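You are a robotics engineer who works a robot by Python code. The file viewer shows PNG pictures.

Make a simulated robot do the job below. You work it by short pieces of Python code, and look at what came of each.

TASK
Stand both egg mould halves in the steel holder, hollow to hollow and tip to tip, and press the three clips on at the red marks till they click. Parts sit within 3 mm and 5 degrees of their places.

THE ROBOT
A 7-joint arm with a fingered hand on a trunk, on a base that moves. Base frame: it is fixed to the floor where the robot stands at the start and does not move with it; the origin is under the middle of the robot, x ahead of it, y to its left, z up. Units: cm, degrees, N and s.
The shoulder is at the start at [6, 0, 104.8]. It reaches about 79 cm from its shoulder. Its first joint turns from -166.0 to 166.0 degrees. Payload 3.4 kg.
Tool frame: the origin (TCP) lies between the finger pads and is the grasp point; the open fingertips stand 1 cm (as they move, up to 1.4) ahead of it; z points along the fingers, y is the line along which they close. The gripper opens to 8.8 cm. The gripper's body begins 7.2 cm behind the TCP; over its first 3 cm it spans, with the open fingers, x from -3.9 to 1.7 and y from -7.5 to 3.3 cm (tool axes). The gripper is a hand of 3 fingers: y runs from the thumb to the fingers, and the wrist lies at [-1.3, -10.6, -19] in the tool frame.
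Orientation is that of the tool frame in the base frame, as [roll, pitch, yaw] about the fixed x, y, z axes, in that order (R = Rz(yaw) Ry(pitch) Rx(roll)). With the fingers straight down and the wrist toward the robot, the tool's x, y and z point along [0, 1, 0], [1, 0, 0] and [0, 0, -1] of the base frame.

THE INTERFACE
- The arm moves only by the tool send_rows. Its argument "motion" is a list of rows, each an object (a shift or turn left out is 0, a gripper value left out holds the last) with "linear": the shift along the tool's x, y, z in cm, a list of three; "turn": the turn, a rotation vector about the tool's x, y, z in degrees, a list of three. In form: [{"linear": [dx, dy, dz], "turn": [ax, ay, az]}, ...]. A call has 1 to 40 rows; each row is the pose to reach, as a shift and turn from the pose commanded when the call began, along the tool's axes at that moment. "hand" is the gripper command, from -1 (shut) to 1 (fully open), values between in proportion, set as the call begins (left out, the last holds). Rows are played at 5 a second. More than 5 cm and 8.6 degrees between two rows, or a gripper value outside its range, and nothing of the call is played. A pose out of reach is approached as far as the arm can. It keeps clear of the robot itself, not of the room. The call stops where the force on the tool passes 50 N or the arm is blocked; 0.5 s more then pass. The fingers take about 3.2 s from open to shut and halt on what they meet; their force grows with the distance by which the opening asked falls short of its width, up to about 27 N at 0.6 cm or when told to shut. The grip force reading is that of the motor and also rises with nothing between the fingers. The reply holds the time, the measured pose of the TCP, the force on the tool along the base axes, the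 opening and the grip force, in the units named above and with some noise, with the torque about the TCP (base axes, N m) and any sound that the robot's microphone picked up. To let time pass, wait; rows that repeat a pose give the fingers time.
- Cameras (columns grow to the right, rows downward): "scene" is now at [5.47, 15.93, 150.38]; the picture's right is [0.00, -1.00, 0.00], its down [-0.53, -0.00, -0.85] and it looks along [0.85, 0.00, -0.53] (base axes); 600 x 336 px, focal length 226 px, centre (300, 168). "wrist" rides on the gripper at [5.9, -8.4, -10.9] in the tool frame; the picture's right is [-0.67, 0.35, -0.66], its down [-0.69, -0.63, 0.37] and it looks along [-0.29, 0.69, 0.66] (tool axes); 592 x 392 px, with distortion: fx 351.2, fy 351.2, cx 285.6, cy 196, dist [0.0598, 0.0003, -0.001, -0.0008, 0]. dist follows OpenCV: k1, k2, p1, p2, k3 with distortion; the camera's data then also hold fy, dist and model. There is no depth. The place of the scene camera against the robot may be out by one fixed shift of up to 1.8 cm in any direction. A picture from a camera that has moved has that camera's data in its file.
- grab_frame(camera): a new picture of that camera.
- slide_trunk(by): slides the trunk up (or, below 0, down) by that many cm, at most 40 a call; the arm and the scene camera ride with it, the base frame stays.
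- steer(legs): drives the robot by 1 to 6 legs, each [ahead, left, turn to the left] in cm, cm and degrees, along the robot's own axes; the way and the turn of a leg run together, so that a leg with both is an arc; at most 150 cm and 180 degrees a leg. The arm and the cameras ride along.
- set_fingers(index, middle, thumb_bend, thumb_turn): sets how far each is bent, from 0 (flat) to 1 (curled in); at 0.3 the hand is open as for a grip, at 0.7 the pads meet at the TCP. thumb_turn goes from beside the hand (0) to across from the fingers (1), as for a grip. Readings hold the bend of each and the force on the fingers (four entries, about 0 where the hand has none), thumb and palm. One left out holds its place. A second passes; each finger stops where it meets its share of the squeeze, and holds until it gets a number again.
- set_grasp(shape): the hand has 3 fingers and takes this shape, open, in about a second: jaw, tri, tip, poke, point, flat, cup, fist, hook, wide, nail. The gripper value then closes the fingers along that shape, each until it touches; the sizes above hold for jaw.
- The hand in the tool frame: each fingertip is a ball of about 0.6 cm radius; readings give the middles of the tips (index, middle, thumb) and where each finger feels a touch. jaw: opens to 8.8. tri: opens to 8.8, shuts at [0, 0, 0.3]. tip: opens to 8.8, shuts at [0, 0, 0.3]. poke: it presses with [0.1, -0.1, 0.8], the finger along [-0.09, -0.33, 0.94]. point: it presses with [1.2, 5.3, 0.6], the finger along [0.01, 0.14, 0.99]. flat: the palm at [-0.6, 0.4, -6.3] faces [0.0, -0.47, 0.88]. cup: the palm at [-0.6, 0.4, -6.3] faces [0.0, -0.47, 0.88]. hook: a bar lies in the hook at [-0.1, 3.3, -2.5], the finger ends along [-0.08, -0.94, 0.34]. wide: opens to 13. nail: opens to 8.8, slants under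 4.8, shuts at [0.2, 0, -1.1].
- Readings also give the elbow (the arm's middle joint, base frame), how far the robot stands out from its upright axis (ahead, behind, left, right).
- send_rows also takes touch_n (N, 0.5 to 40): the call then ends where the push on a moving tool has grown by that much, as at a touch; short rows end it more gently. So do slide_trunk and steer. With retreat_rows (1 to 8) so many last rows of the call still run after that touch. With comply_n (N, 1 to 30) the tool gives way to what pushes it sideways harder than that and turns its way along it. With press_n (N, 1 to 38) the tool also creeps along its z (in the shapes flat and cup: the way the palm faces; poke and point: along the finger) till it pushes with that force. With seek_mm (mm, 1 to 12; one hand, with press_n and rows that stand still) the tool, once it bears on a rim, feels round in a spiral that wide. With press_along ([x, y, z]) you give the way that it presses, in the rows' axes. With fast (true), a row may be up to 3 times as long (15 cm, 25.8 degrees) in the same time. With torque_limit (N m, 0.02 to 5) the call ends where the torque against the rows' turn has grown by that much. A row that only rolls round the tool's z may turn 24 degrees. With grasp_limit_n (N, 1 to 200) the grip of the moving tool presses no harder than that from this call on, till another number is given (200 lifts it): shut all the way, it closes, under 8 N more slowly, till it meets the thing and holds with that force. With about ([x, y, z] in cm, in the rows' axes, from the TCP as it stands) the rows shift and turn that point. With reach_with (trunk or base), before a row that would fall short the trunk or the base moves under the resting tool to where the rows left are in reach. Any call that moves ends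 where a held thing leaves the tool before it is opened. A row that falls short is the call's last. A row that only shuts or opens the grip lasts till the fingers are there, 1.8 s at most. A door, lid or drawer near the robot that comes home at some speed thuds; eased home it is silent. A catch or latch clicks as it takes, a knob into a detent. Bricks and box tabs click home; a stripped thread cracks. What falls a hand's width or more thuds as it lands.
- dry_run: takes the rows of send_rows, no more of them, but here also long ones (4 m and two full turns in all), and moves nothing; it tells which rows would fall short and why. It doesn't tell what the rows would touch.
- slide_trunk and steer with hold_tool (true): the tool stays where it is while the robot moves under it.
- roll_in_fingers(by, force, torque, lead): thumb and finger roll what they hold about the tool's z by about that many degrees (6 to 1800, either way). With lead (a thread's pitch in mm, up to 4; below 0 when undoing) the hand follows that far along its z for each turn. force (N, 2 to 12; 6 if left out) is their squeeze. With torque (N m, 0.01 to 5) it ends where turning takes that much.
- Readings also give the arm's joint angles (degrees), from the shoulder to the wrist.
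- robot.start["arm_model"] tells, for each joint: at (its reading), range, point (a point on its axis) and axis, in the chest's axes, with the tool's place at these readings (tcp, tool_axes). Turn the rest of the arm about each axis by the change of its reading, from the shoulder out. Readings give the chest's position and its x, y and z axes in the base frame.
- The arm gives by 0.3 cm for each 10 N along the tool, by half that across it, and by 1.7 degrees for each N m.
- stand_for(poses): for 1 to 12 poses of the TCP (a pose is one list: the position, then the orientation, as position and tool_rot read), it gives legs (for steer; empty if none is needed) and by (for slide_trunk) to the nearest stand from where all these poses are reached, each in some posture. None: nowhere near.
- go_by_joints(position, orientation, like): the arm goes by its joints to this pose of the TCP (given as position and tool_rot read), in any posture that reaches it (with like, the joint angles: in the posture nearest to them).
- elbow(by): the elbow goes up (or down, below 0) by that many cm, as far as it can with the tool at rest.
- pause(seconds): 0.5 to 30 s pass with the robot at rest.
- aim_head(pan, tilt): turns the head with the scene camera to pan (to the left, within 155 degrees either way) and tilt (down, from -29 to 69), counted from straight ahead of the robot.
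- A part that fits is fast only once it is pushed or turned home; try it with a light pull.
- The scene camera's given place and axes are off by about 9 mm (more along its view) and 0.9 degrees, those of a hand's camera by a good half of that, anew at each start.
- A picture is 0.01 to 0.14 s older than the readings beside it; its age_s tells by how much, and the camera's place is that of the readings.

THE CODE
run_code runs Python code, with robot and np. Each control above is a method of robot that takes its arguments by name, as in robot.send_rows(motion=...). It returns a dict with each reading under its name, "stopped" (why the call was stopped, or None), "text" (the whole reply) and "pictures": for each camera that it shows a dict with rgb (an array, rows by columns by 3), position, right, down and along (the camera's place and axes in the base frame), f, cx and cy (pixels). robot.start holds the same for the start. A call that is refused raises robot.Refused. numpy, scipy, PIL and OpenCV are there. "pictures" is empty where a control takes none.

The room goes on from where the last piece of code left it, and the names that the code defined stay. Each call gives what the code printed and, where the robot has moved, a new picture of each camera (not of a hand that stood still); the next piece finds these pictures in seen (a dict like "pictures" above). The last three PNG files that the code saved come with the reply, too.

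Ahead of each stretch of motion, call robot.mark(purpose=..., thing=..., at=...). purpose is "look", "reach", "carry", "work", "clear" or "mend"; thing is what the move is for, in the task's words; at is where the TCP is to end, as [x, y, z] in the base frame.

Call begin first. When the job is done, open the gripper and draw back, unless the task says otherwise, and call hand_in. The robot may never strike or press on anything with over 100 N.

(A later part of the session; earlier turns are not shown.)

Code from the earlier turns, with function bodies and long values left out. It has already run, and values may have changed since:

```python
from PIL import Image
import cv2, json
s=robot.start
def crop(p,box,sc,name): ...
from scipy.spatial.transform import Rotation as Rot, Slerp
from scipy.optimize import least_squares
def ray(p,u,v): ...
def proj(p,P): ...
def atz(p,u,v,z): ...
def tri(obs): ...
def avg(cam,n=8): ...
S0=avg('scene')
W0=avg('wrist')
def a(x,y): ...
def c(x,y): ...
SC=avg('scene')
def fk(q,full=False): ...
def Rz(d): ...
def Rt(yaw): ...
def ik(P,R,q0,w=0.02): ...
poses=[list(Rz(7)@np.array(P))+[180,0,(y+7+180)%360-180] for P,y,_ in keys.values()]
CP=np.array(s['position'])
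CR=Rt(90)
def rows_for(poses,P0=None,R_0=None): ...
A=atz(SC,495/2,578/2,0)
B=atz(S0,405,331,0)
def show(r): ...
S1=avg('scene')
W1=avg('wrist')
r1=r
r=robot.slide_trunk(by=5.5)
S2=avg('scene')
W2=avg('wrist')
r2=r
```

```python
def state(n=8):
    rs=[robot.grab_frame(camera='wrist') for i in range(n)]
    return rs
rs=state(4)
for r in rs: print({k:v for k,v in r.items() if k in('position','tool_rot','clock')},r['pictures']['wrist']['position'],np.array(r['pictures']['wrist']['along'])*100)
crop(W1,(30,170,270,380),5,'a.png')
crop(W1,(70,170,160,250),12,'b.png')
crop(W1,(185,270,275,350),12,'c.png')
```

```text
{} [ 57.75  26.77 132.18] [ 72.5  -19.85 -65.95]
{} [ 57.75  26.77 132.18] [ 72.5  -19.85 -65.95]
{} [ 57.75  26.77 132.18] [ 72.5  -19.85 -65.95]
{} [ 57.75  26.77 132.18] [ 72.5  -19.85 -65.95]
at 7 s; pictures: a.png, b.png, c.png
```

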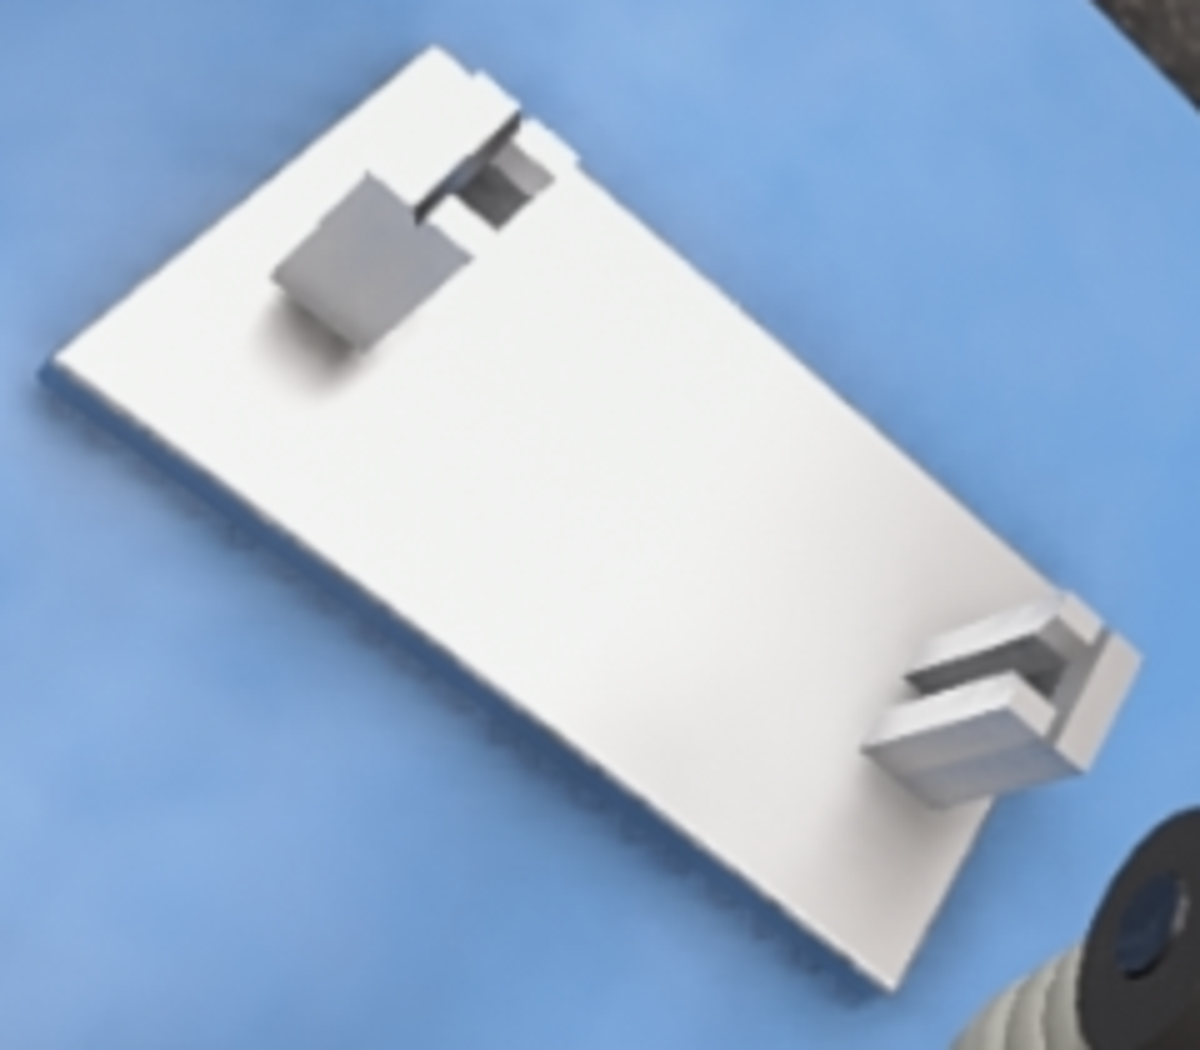

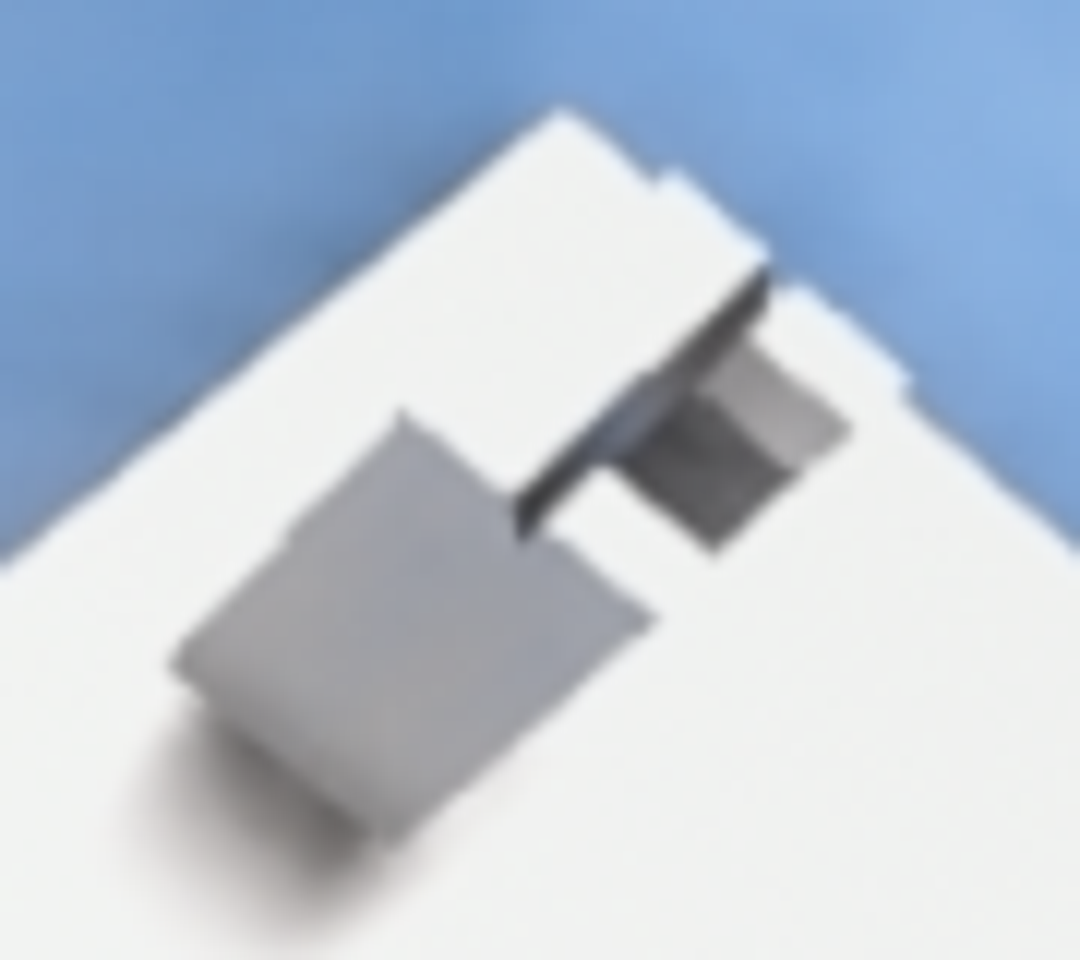

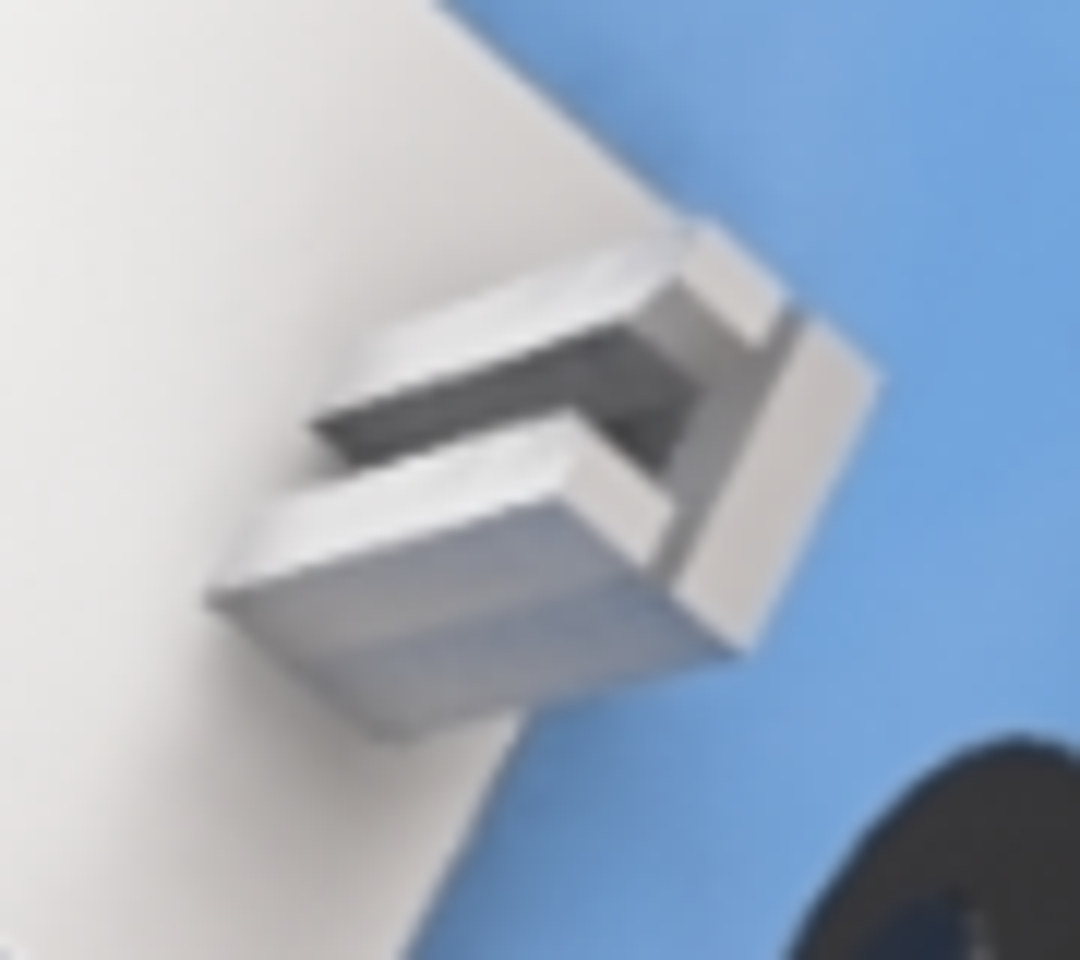

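```python
def s1(x,y): return (130+x/5,130+y/5)
def w1(x,y): return (30+x/5,170+y/5)
for n,o in [('hFL',[(S0,*a(457,425)),(S1,*s1(846,428)),(W1,*w1(54,357)),(W2,26.5,259.5)]),
 ('hFR',[(S0,*a(757,402)),(S1,*s1(1140,378)),(W1,*w1(893,992)),(W2,181.5,371),(W0,*c(478,157))]),
 ('hBL',[(S1,*s1(819,318)),(W1,*w1(435,43)),(W2,99,199)]),
 ('eL TL',[(S0,*a(63,370)),(S1,*s1(478,455))]),('eL TR',[(S0,*a(341,349)),(S1,*s1(777,407))]),
 ('eL BL',[(S0,*a(116,527)),(S1,*s1(530,587))]),('eL BR',[(S0,*a(365,507)),(S1,*s1(780,540))]),
 ('eR TL',[(S0,*a(802,122)),(S1,*s1(1155,81)),(W2,328,269)]),('eR BL',[(S0,*a(800,267)),(S1,*s1(1124,215)),(W2,265,288),(W0,*c(692,123))]),
 ('c1',[(S0,*a(510,508)),(S1,*s1(955,545))]),('c2',[(S0,*a(620,499)),(S1,*s1(1063,526)),(W0,*c(80,5))]),('c3',[(S0,*a(728,490)),(S1,*s1(1168,505)),(W0,*c(265,155))])]:
    X,e=tri(o);print(n,X,Rz(-7)@X,e)
CAM_T=np.array([5.9,-8.4,-10.9])
def toolR(r): return Rot.from_euler('xyz',r['tool_rot'],degrees=True).as_matrix()
def camR(p): return np.c_[p['right'],p['down'],p['along']]
for r_,W in((s,W0),(r1,W1),(r2,W2)):
    print(toolR(r_).T@(W['position']-r_['position']),(toolR(r_).T@camR(W)).T.ravel()*100)
```

```text
hFL [68.84 31.49 92.05] [72.16 22.86 92.05] [1.09, 0.78, 0.93, 0.95]
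hFR [70.8  12.62 92.53] [71.81  3.9  92.53] [1.26, 1.07, 0.83, 0.79, 0.8]
hBL [79.29 32.34 89.67] [82.64 22.44 89.67] [1.04, 0.42, 0.68]
eL TL [ 59.8   50.17 104.25] [ 65.47  42.51 104.25] [0.17, 0.17]
eL TR [ 61.46  36.21 104.27] [ 65.41  28.45 104.27] [0.06, 0.06]
eL BL [59.14 49.71 93.44] [64.76 42.14 93.44] [0.15, 0.15]
eL BR [61.31 36.53 92.71] [65.3  28.78 92.71] [0.02, 0.02]
eR TL [ 83.63  10.76 105.94] [ 84.32   0.49 105.94] [0.47, 0.75, 1.01]
eR BL [86.94  9.24 91.08] [87.42 -1.43 91.08] [1.13, 0.9, 1.12, 0.97]
c1 [58.41 27.52 95.74] [61.33 20.2  95.74] [0.07, 0.07]
c2 [60.67 21.29 93.66] [62.81 13.74 93.66] [0.61, 0.36, 0.38]
c3 [61.42 15.19 93.7 ] [62.82  7.59 93.7 ] [0.57, 0.33, 0.38]
[  6.    -8.39 -10.9 ] [-66.94  34.77 -65.65 -68.55 -62.98  36.53 -28.64  69.46  65.99]
[  5.82  -8.24 -10.83] [-67.12  34.82 -65.43 -68.49 -62.93  36.77 -28.36  69.48  66.08]
[  5.85  -8.39 -10.9 ] [-67.17  34.84 -65.38 -68.41 -63.03  36.7  -28.43  69.38  66.17]
at 7 s; pictures: none, as the robot has not moved
```

```python
V={'S0':S0,'S1':S1,'S2':S2,'SC':SC,'W0':W0,'W1':W1,'W2':W2}
crop(S2,(220,145,450,305),6,'a.png')
crop(W2,(0,0,360,392),3,'b.png')
crop(SC,(335,165,600,336),5,'c.png')
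```

```text
at 7 s; pictures: a.png, b.png, c.png
```

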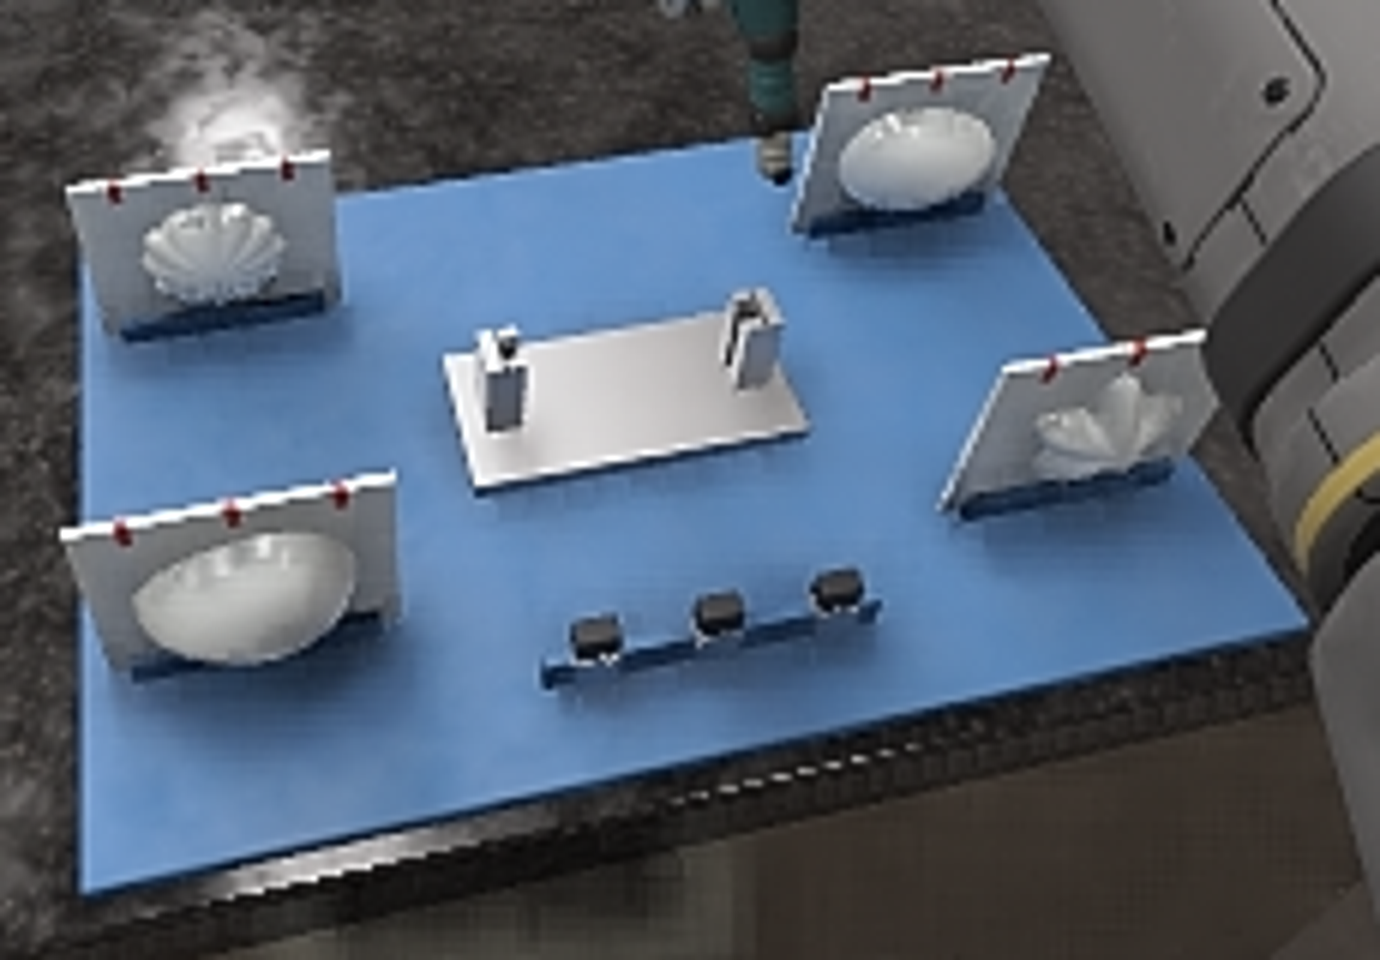

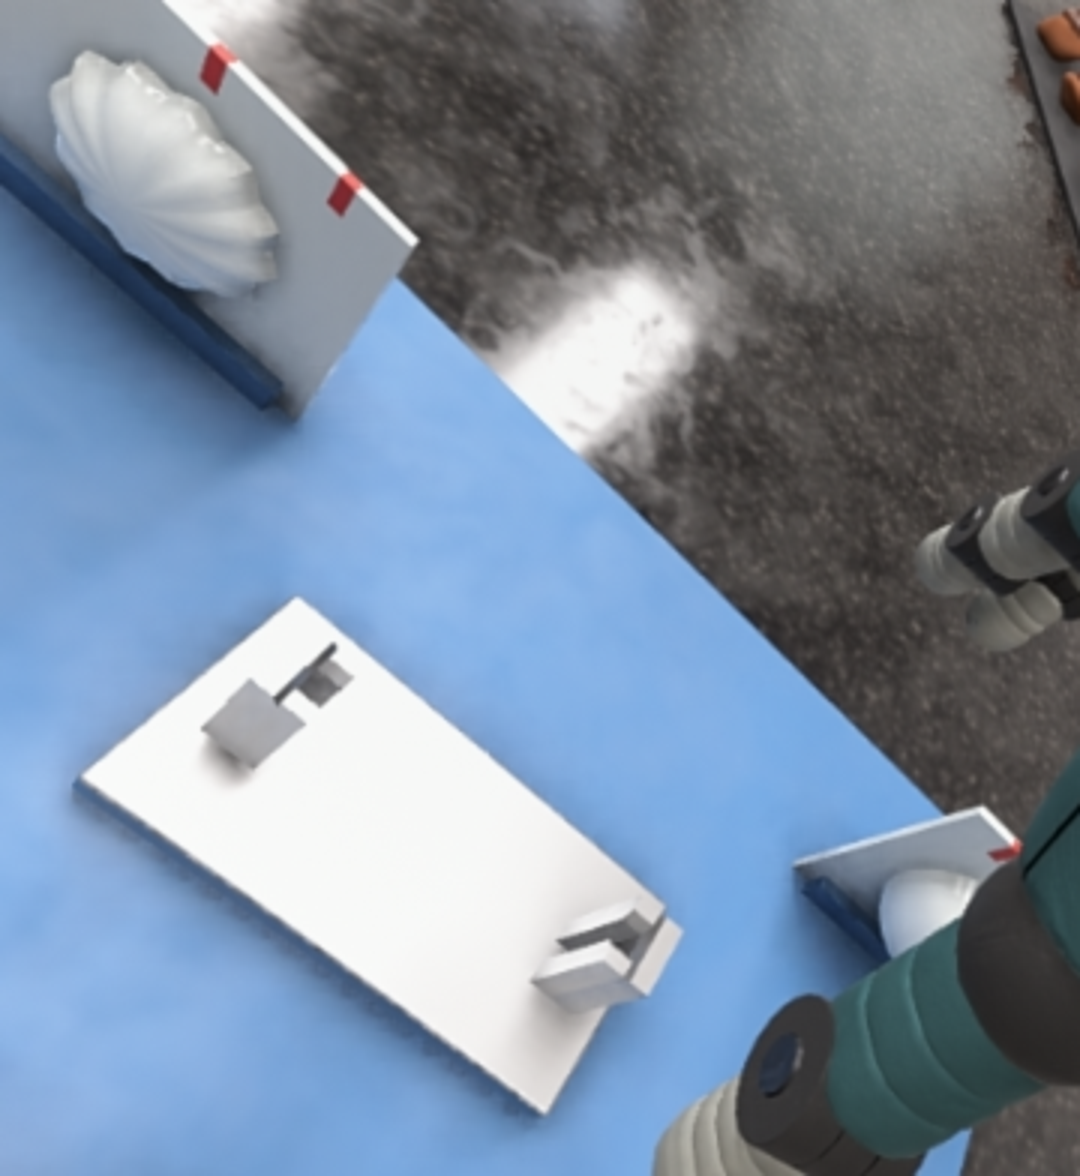

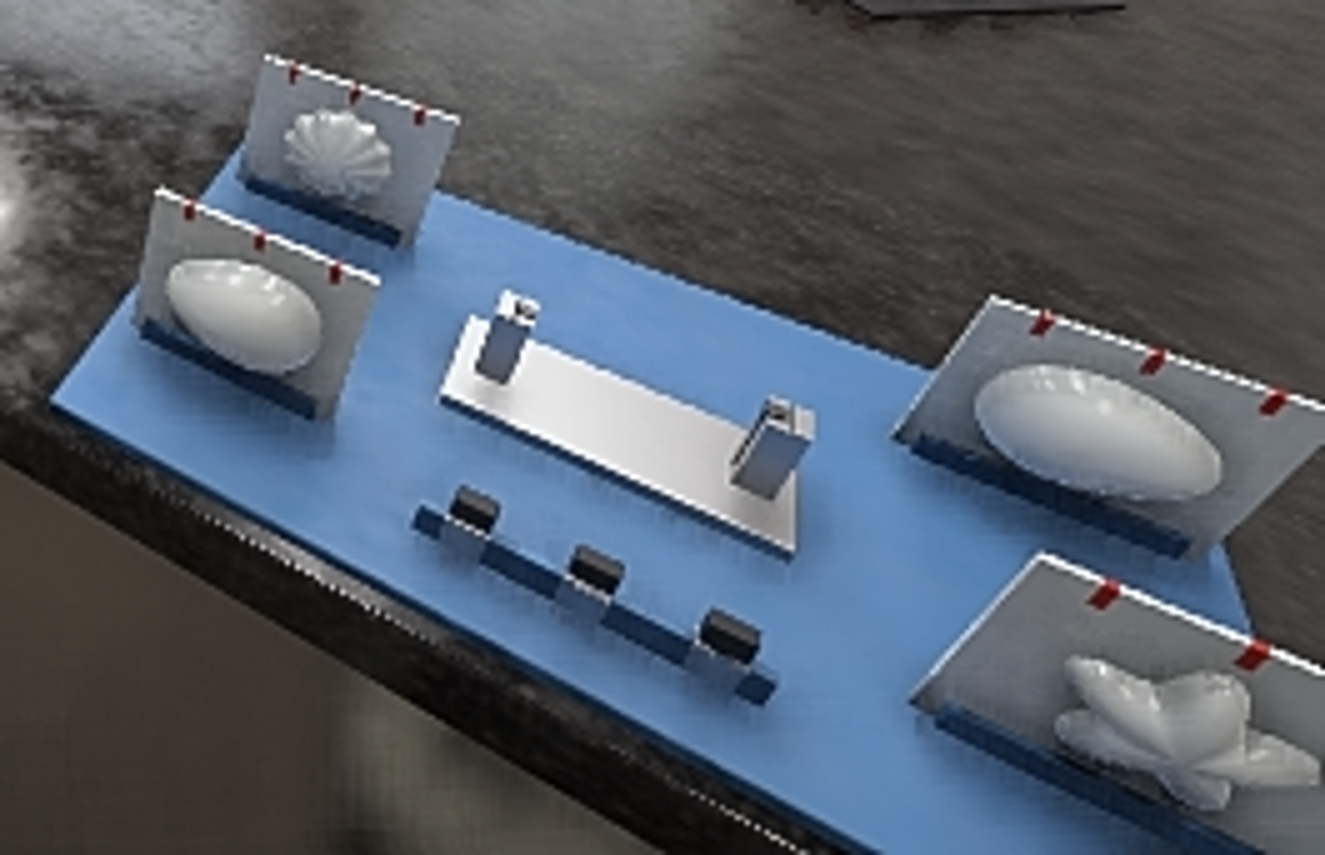

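```python
def s2(x,y): return (220+x/6,145+y/6)
def sc(x,y): return (335+x/5,165+y/5)
def h2(x,y): return (x/2,y/2)
def wb(x,y): return (70+x/12,170+y/12)
def wc(x,y): return (185+x/12,270+y/12)
OBS=[]
def add(v,f,d,sg=0.5):
    for n,xy in d.items(): OBS.append((v,n,np.array(f(*xy)),sg))
add('S0',a,{'h.FL':(457,425),'h.FR':(757,402),'h.BL':(463,331),'h.BR':(738,314),'eL.TL':(63,370),'eL.TR':(341,349),'eL.BL':(116,527),'eL.BR':(365,507),'eR.TL':(802,122),'eR.TR':(1001,112),'eR.BL':(800,267),'sh.TL':(151,160),'sh.TR':(378,147),'sh.BR':(394,292),'st.TL':(872,308),'st.TR':(1115,296),'st.BL':(858,470),'m.FL':(47,680),'m.FR':(1157,573),'c1.T':(510,508),'c2.T':(620,499),'c3.T':(728,490)})
add('S1',s1,{'h.FL':(846,428),'h.FR':(1140,378),'h.BL':(819,318),'eL.TL':(478,455),'eL.TR':(777,407),'eL.BL':(530,587),'eL.BR':(780,540),'eR.TL':(1155,81),'eR.BL':(1124,215),'sh.TL':(487,167),'sh.TR':(720,138),'sh.BR':(731,271),'st.TL':(1317,313),'st.BL':(1258,449),'m.FL':(497,775),'c1.T':(955,545),'c2.T':(1063,526),'c3.T':(1168,505)})
add('S2',s2,{'h.FL':(474,487),'h.FR':(809,428),'h.BL':(443,355),'eL.TL':(61,535),'eL.TR':(396,474),'eR.TL':(827,87),'eR.TR':(1050,57),'eR.BL':(793,231),'sh.TL':(67,190),'sh.TR':(330,155),'sh.BR':(342,300),'st.TL':(1004,368),'st.BL':(940,511),'m.FL':(81,893),'c1.T':(596,627),'c2.T':(718,603),'c3.T':(838,580)})
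add('SC',sc,{'h.FL':(440,396),'h.FR':(794,552),'h.BL':(471,314),'eL.TL':(158,189),'eL.TR':(381,281),'eR.TL':(990,297),'eR.BL':(892,436),'sh.TL':(266,56),'sh.TR':(460,119),'st.TL':(1040,552),'st.BL':(910,703),'m.FL':(52,400),'c1.T':(477,498),'c2.T':(598,558),'c3.T':(732,624)})
add('W0',c,{'h.FR':(478,157),'h.BR':(570,77),'st.TL':(660,138),'st.TR':(938,415),'st.BL':(503,330),'st.BR':(752,538),'eR.TR':(1026,175),'eR.BL':(692,123),'m.FR':(693,712),'c3.T':(274,151)})
add('W1',w1,{'h.FL':(54,357),'h.FR':(893,992),'h.BL':(435,43)},.35)
add('W1',h2,{'sh.TR':(327,87),'sh.BR':(231,231),'eR.BL':(580,562)})
add('W1',wb,{'h.LoFb':(168,662),'h.LiFb':(388,852),'h.LoFt':(402,408),'h.LiFc':(660,620),'h.LoBt':(672,168),'h.LwBt':(770,260),'h.LwFt':(517,500),'h.LiBk':(853,428),'h.LiBs':(800,474)},.35)
add('W1',wc,{'h.RiFb':(205,600),'h.RoFb':(390,745),'h.RoFt':(748,655),'h.RoBt':(885,376),'h.RwFt':(672,590),'h.RwBt':(812,316),'h.RiFc':(558,497),'h.RiBk':(680,276),'h.RiBs':(620,322),'h.RiBsb':(308,427),'h.RiFs':(570,408)},.35)
add('W2',c,{'h.FL':(81,777),'h.FR':(544,1114),'h.BL':(298,596),'sh.TR':(417,243),'sh.BR':(299,418),'eR.TL':(982,808),'eR.BL':(795,866),'h.LoFb':(202,729),'h.LiFb':(252,768),'h.LoFt':(249,678),'h.LiFc':(306,723),'h.RiFb':(532,979),'h.RoFt':(648,996),'h.RoBt':(683,930),'h.RiBsb':(558,941)},.4)
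# name:(init, prior sigma)
PR={'zm':(90,5),'W':(14,2),'H':(11,2),'T':(.4,.1),'m.x':(55,9),'m.y':(21,9),'m.a':(7,5),'m.w':(30,5),
 'h.x':(75,9),'h.y':(23,9),'h.a':(7,5),'h.z':(90.8,5),'h.l':(9.6,2),'h.d':(4.5,2),'h.o':(8.1,1),'h.i':(6.1,1),'h.w':(7.3,1),'h.p':(1.2,.5),'h.t':(5,2),'h.c':(5,2),'h.k':(.8,.5),'h.s':(.45,.3),'h.sz':(4.3,2),'cz':(94,4)}
for n,xy in dict(eL=(63,44),eR=(89,3),sh=(84,46),st=(69,0)).items():
    PR[n+'.x']=(xy[0],9);PR[n+'.y']=(xy[1],9);PR[n+'.a']=(7,4);PR[n+'.l']=(0,1.5)
for n,xy in dict(c1=(60,28),c2=(61,22),c3=(62,16)).items():
    PR[n+'.x']=(xy[0],9);PR[n+'.y']=(xy[1],9)
for i in range(3):
    PR['St%d'%i]=(0,.7);PR['Sr%d'%i]=(0,.6);PR['Sf%d'%i]=(0,.9);PR['Wt%d'%i]=(0,.35);PR['Wr%d'%i]=(0,.35)
PR['b.x']=(0,.2);PR['b.y']=(0,.2);PR['b.a']=(0,.1)
def Ry(d): return Rot.from_euler('y',d,degrees=True).as_matrix()
def Rx(d): return Rot.from_euler('x',d,degrees=True).as_matrix()
def Rz(d):
    c_,s_=np.cos(np.radians(d)),np.sin(np.radians(d));return np.array([[c_,-s_,0],[s_,c_,0],[0,0,1]])
def Ry(d):
    c_,s_=np.cos(np.radians(d)),np.sin(np.radians(d));return np.array([[c_,0,s_],[0,1,0],[-s_,0,c_]])
EXTRA={}
def pt(n,g):
    if n in EXTRA: return EXTRA[n](g)
    o,k=n.split('.')
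    if o in('eL','eR','sh','st'):
        x=-g['T']/2 if k[0]=='B' else 0
        if len(k)>2: x={'f':-1,'b':1,'m':0}[k[2]]*g['T']/2
        L=np.array([x,g['W']/2*(1 if k[1]=='L' else -1),g['H'] if k[0]=='T' else 0])
        return np.array([g[o+'.x'],g[o+'.y'],g['zm']])+Rz(g[o+'.a'])@Ry(g[o+'.l'])@L
    if o=='m': return np.array([g['m.x'],g['m.y'],g['zm']])+Rz(g['m.a'])@np.array([0,g['m.w']*(1 if k[1]=='L' else -1),0])
    if o=='h':
        if len(k)==2: L=[g['h.d']*(1 if k[0]=='B' else -1),g['h.l']*(1 if k[1]=='L' else -1),0]
        else:
            y=g['h.'+k[1]]*(1 if k[0]=='L' else -1);sx=1 if k[2]=='B' else -1
            x,z={'b':(g['h.p'],0),'t':(g['h.p'],g['h.t']),'c':(g['h.p'],g['h.c']),'k':(g['h.k'],g['h.c']),'s':(g['h.s'],g['h.sz']),'sb':(g['h.s'],0)}[k[3:]]
            L=[sx*x,y,z]
        return np.array([g['h.x'],g['h.y'],g['h.z']])+Rz(g['h.a'])@np.array(L)
    if o[0]=='c': return np.array([g[o+'.x'],g[o+'.y'],g['cz']])
def rod(v): return cv2.Rodrigues(np.radians(np.array(v,float)))[0]
def cor(p,g,v=None):
    k='W' if 'dist' in p else 'S'
    R=camR(p);P=p['position']+R@np.array([g[k+'t%d'%i] for i in range(3)])
    R=R@rod([g[k+'r%d'%i] for i in range(3)])
    st0=v in('S0','SC','W0')
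    if k=='S': P=P+Rz(0 if st0 else 7.2)@np.array([g['Sf%d'%i] for i in range(3)])
    if st0: P=Rz(g['b.a'])@P+[g['b.x'],g['b.y'],0];R=Rz(g['b.a'])@R
    if v is not None and v+'_0' in g:
        P=P+[g[v+'_%d'%i] for i in range(3)];R=rod([g[v+'_%d'%i] for i in range(3,6)])@R
    q=dict(p);q['position']=P;q['right'],q['down'],q['along']=R.T;return q
G={}
def solve(verbose=True):
    global G,SD
    for v in {o[0] for o in OBS}:
        for i in range(6): PR.setdefault(v+'_%d'%i,(0,.05 if i<3 else .1))
    names=list(PR);mu=np.array([PR[n][0] for n in names],float);sg=np.array([PR[n][1] for n in names])
    by={}
    for o in OBS: by.setdefault(o[0],[]).append(o)
    def f(x):
        g=dict(zip(names,x));res=[];cache={n:pt(n,g) for n in {o[1] for o in OBS}}
        for v,os_ in by.items():
            res.append(((proj(cor(V[v],g,v),[cache[o[1]] for o in os_])-np.array([o[2] for o in os_]))/np.array([o[3] for o in os_])[:,None]).ravel())
        return np.r_[np.concatenate(res),(x-mu)/sg]
    o=least_squares(f,np.array([G.get(n,PR[n][0]) for n in names],float),loss='soft_l1',f_scale=2,x_scale=np.minimum(sg,1),max_nfev=25)
    G=dict(zip(names,o.x));SD=dict(zip(names,np.sqrt(np.diag(np.linalg.inv(o.jac.T@o.jac)))))
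    i=0;bad=[]
    for v,os_ in by.items():
        for ob in os_:
            e=o.fun[i:i+2]*ob[3];i+=2
            if np.linalg.norm(e)>1.1: bad.append((v,ob[1],e.round(1).tolist()))
    print('rms',np.sqrt(np.mean(o.fun[:i]**2)).round(2),'bad',bad)
    if verbose: print(', '.join('%s=%.2f(%.2f)'%(n,G[n],SD[n]) for n in names if '_' not in n))
solve()
```

```text
rms 0.68 bad []
zm=91.91(0.42), W=13.97(0.09), H=12.23(0.10), T=0.35(0.10), m.x=54.39(0.35), m.y=19.49(0.35), m.a=6.59(0.27), m.w=29.60(0.19), h.x=74.33(0.38), h.y=21.70(0.36), h.a=6.57(0.26), h.z=92.76(0.41), h.l=9.41(0.06), h.d=4.43(0.03), h.o=8.22(0.05), h.i=6.15(0.04), h.w=7.34(0.05), h.p=1.30(0.01), h.t=5.39(0.05), h.c=5.35(0.06), h.k=0.76(0.03), h.s=0.44(0.02), h.sz=4.85(0.06), cz=95.81(0.41), eL.x=61.74(0.37), eL.y=41.78(0.35), eL.a=6.78(0.51), eL.l=-1.46(0.64), eR.x=87.46(0.47), eR.y=1.53(0.42), eR.a=6.68(0.77), eR.l=-0.96(0.46), sh.x=82.53(0.42), sh.y=44.26(0.38), sh.a=7.22(0.74), sh.l=-1.55(0.45), st.x=66.64(0.39), st.y=-0.85(0.39), st.a=6.71(0.45), st.l=-0.78(0.51), c1.x=58.88(0.37), c1.y=25.94(0.35), c2.x=59.52(0.37), c2.y=20.03(0.35), c3.x=60.33(0.37), c3.y=14.06(0.36), St0=0.29(0.25), Sr0=-0.19(0.19), Sf0=0.17(0.40), Wt0=-0.08(0.33), Wr0=0.27(0.20), St1=-0.46(0.50), Sr1=1.03(0.26), Sf1=-0.13(0.41), Wt1=-0.02(0.33), Wr1=0.24(0.18), St2=0.04(0.35), Sr2=-0.06(0.18), Sf2=0.19(0.59), Wt2=0.02(0.33), Wr2=0.01(0.18), b.x=0.06(0.17), b.y=-0.02(0.17), b.a=0.02(0.08)
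at 7 s; pictures: none, as the robot has not moved
```

```python
from scipy.interpolate import PchipInterpolator
LAST=r2
def cur(): return np.array(LAST['position'],float),toolR(LAST)
def plan(wps,v=3.0,w=7.5,ease=True,start=None):
    P0,R_0=start or cur()
    rw=rows_for(wps,P0,R_0)
    X=np.array([[0]*6]+[r['linear']+r['turn'] for r in rw],float)
    d=np.maximum(np.linalg.norm(np.diff(X[:,:3],axis=0),axis=1)/v,np.linalg.norm(np.diff(X[:,3:],axis=0),axis=1)/w)+1e-6
    t=np.r_[0,np.cumsum(d)];sp=PchipInterpolator(t,X)
    tt=np.linspace(0,t[-1],400);Y=sp(tt)
    d=np.maximum(np.linalg.norm(np.diff(Y[:,:3],axis=0),axis=1)/v,np.linalg.norm(np.diff(Y[:,3:],axis=0),axis=1)/w)+1e-9
    L=np.r_[0,np.cumsum(d)]
    n=max(1,int(np.ceil(L[-1]+(1.0 if ease else 0))))
    st=np.ones(n)
    if ease and n>2: st[0]=st[-1]=.5
    sv=np.cumsum(st)/st.sum()*L[-1]
    Z=sp(np.interp(sv,L,tt))
    return [{'linear':[float(x) for x in z[:3]],'turn':[float(x) for x in z[3:]]} for z in Z]
def send(rows,quiet=False,**kw):
    global LAST
    LAST=robot.send_rows(motion=rows,**kw)
    if not quiet: show(LAST)
    return LAST
def go(wps,v=3.0,w=7.5,hold=0,**kw):
    rows=plan(wps,v,w);rows+=rows[-1:]*hold
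    return send(rows,**kw)
RD={}
def snap(n):
    V['W%s'%n]=avg('wrist',6);V['S%s'%n]=avg('scene',6);RD[n]=LAST
wps=[([65,27,117],Rt(150)),([63.5,32,114],Rt(190)),([62,38.5,111],Rt(240)),([61.45,41.75,107.5],Rt(276.7)),([61.45,41.75,103.2],Rt(276.7))]
print(robot.dry_run(motion=rows_for(wps,*cur()))['text'])
robot.mark(purpose='reach',thing='left egg mould half',at=[61.45,41.75,103.2])
go(wps[:2],hand=-0.2);snap(3)
crop(V['W3'],(0,0,592,392),2.5,'a.png')
```

```text
every row is in reach
fingertips at the last pose, as now bent (base frame): [[56.6, 40.7, 103.1], [56.4, 42.1, 103.0], [66.4, 42.4, 103.2]]
{'stopped': None, 'clock': 10.5, 'position': [63.45, 31.88, 114.08], 'tool_rot': [-180.0, 0.0, -170.0], 'ft_force': [0.7, -1.0, -1.1], 'wrist_torque': [0.01, -0.02, 0.03], 'grip_width': 3.57, 'grip_force': 0.1, 'finger forces': [0.0, 0.0, 0.0, 0.1, 0.1, 0.0], 'fingertips': [[0.52, 2.38, 0.36], [-0.95, 2.37, 0.24], [0.03, -2.48, 0.26]], 'joint angles': [-14.6, 1.8, -22.8, 100.3, 37.0, 87.0, -106.2], 'robot x, y, heading': [25.18, 21.21, 7.2], 'chest position': [25.07, 21.51, 110.35]}
{"joints allow a turn about the tool's z of": [230.0, -60.0]}
at 11 s; pictures: scene, wrist, a.png
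```

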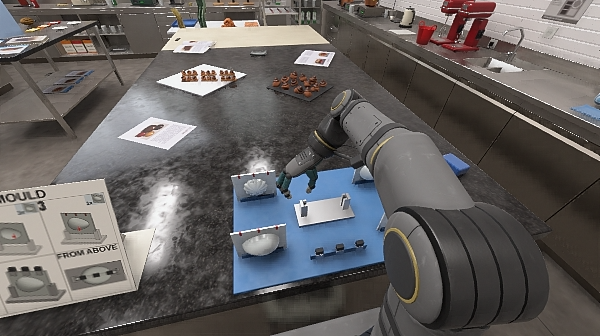

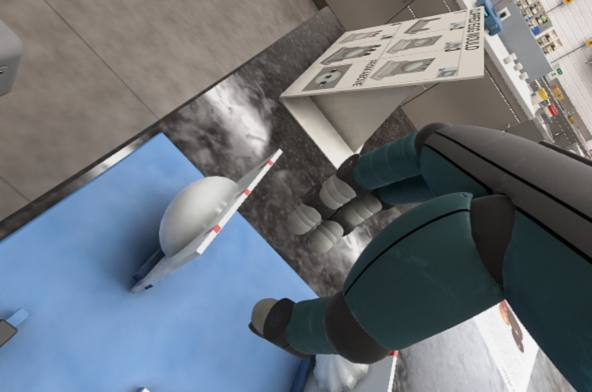

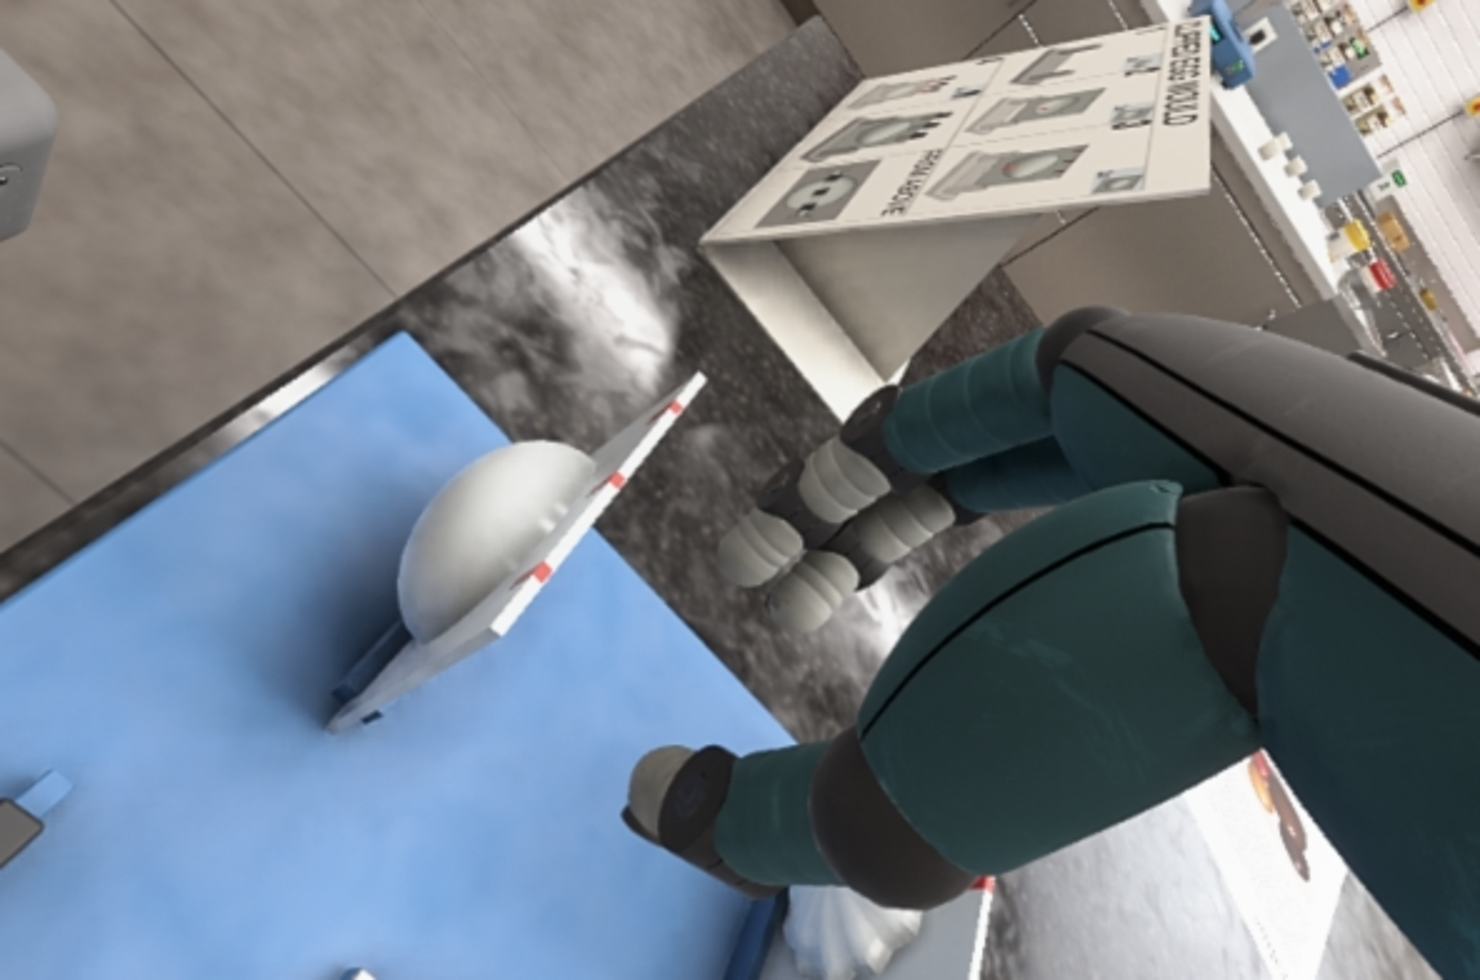

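```python
def f25(x,y): return (x/2.5,y/2.5)
add('W3',f25,{'eL.TLf':(699,371),'eL.TLb':(707,378),'eL.TRf':(491,628),'eL.TRb':(502,637),'eL.BRf':(325,726),'eL.BRb':(332,733),'m.FL':(403,331)},.4)
solve()
print(pt('eL.TL',G),pt('eL.TR',G))
def tips(r): return np.array(r['position'])+np.array(r['fingertips'])@toolR(r).T
print(proj(cor(V['W3'],G,'W3'),tips(RD[3]))*2.5)
crop(V['W3'],(110,130,350,350),5,'a.png')
```

```text
rms 0.72 bad [('S0', 'eL.BL', [0.1, 1.2])]
zm=91.89(0.44), W=13.95(0.09), H=12.29(0.09), T=0.37(0.03), m.x=54.24(0.10), m.y=19.86(0.09), m.a=6.53(0.26), m.w=29.52(0.17), h.x=74.07(0.13), h.y=22.12(0.12), h.a=6.61(0.26), h.z=92.80(0.43), h.l=9.39(0.06), h.d=4.42(0.03), h.o=8.20(0.05), h.i=6.13(0.04), h.w=7.32(0.05), h.p=1.29(0.01), h.t=5.39(0.05), h.c=5.35(0.06), h.k=0.75(0.03), h.s=0.44(0.02), h.sz=4.85(0.06), cz=95.82(0.43), eL.x=61.39(0.12), eL.y=42.17(0.13), eL.a=6.80(0.29), eL.l=-1.40(0.21), eR.x=87.23(0.24), eR.y=1.99(0.20), eR.a=6.63(0.76), eR.l=-1.21(0.37), sh.x=82.26(0.20), sh.y=44.66(0.18), sh.a=7.46(0.74), sh.l=-1.78(0.33), st.x=66.45(0.16), st.y=-0.39(0.17), st.a=6.70(0.45), st.l=-1.12(0.41), c1.x=58.64(0.14), c1.y=26.34(0.11), c2.x=59.28(0.15), c2.y=20.45(0.11), c3.x=60.11(0.14), c3.y=14.49(0.12), St0=0.24(0.25), Sr0=-0.10(0.18), Sf0=0.06(0.31), Wt0=-0.40(0.26), Wr0=0.32(0.19), St1=-0.35(0.49), Sr1=1.03(0.26), Sf1=0.24(0.30), Wt1=-0.17(0.17), Wr1=0.16(0.15), St2=0.01(0.35), Sr2=-0.11(0.17), Sf2=0.07(0.59), Wt2=-0.20(0.25), Wr2=0.02(0.18), b.x=0.05(0.17), b.y=-0.01(0.16), b.a=0.01(0.08)
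[ 60.27  49.06 104.17] [ 61.92  35.21 104.17]
[[733.08 558.65]
 [787.66 607.99]
 [651.43 799.24]]
at 11 s; pictures: a.png
```

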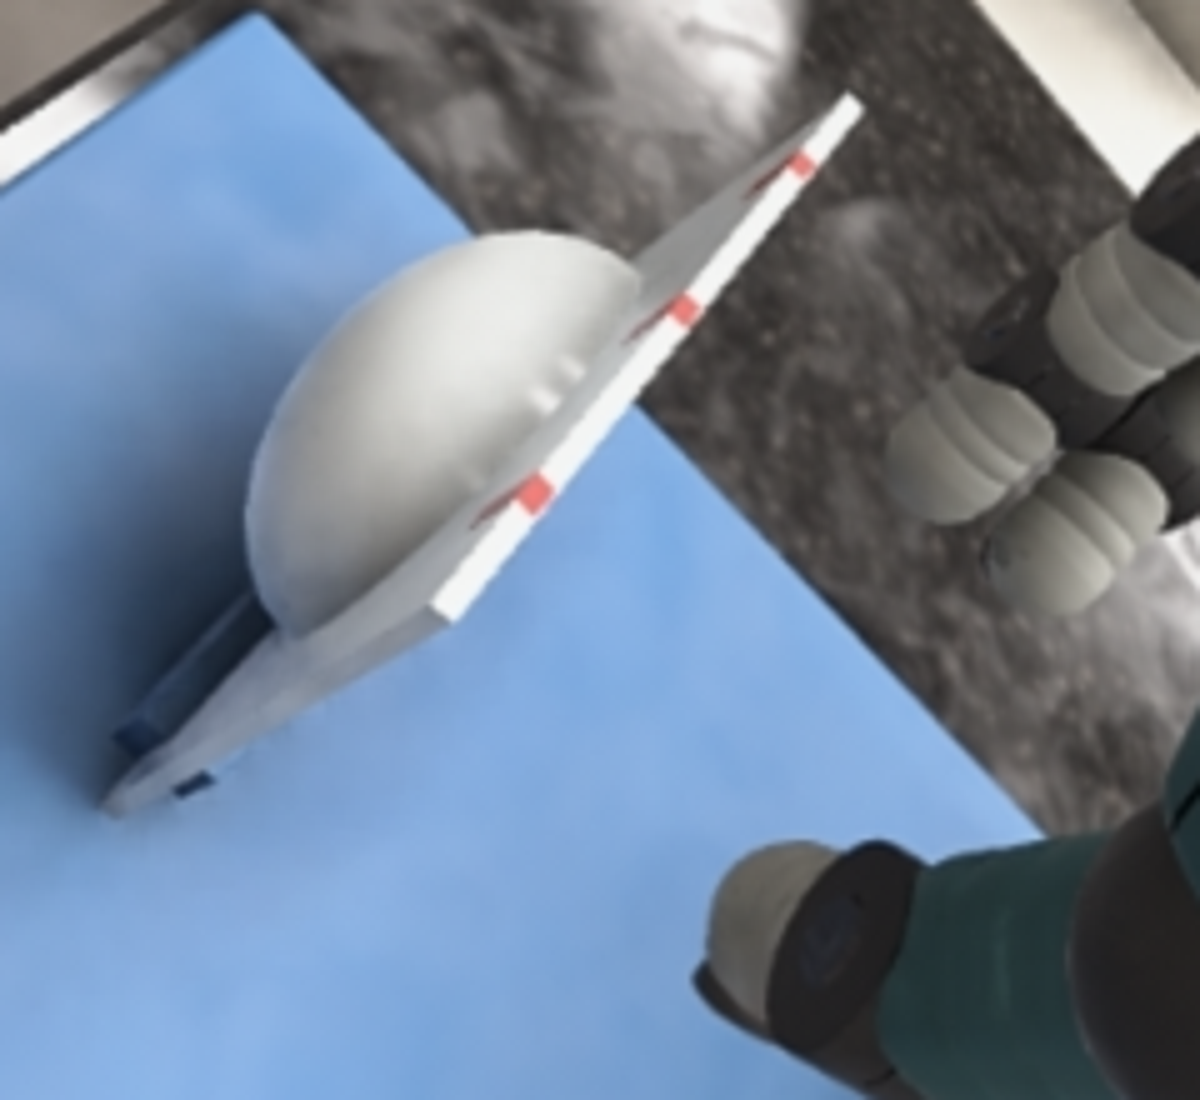

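```python
go([([61.8,38.8,111],Rt(240)),([61.1,42.15,107.0],Rt(276.8))]);snap(4)
crop(V['W4'],(0,0,400,392),3,'a.png')
def overlay(v,names,box,scl,fn,pts=None):
    p=V[v];x0,y0,x1,y1=box
    im=np.array(Image.fromarray(np.clip(p['rgb'][y0:y1,x0:x1],0,255).astype(np.uint8)).resize((int((x1-x0)*scl),int((y1-y0)*scl)),Image.BICUBIC))
    q=cor(p,G,v)
    for P in [pt(n,G) for n in names]+list(pts if pts is not None else []):
        u=(proj(q,P)[0]-[x0,y0])*scl
        cv2.circle(im,(int(round(u[0])),int(round(u[1]))),3,(255,0,255),1)
    Image.fromarray(im).save(fn)
print(proj(cor(V['W4'],G),[pt(n,G) for n in('eL.TLf','eL.TLb','eL.TRf','eL.TRb','eL.BLb','eL.BRb')])*3)
```

```text
{'stopped': None, 'clock': 13.6, 'position': [61.16, 42.46, 107.01], 'tool_rot': [179.8, 0.0, -83.3], 'ft_force': [0.3, -0.5, -0.2], 'wrist_torque': [0.02, 0.02, 0.04], 'grip_width': 3.57, 'grip_force': 0.1, 'finger forces': [0.0, 0.0, 0.0, 0.0, 0.0, 0.0], 'fingertips': [[0.52, 2.38, 0.36], [-0.95, 2.37, 0.24], [0.03, -2.48, 0.26]], 'joint angles': [-24.8, 29.0, -3.8, 77.2, 15.4, 108.5, -158.3], 'robot x, y, heading': [25.18, 21.21, 7.2], 'chest position': [25.22, 21.41, 110.22]}
{"joints allow a turn about the tool's z of": [310.0, -20.0]}
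[[1020.08 1059.55]
 [1015.63 1079.71]
 [ 398.39  505.87]
 [ 381.04  520.93]
 [ 638.78 1127.48]
 [ 148.38  771.08]]
at 14 s; pictures: scene, wrist, a.png
```

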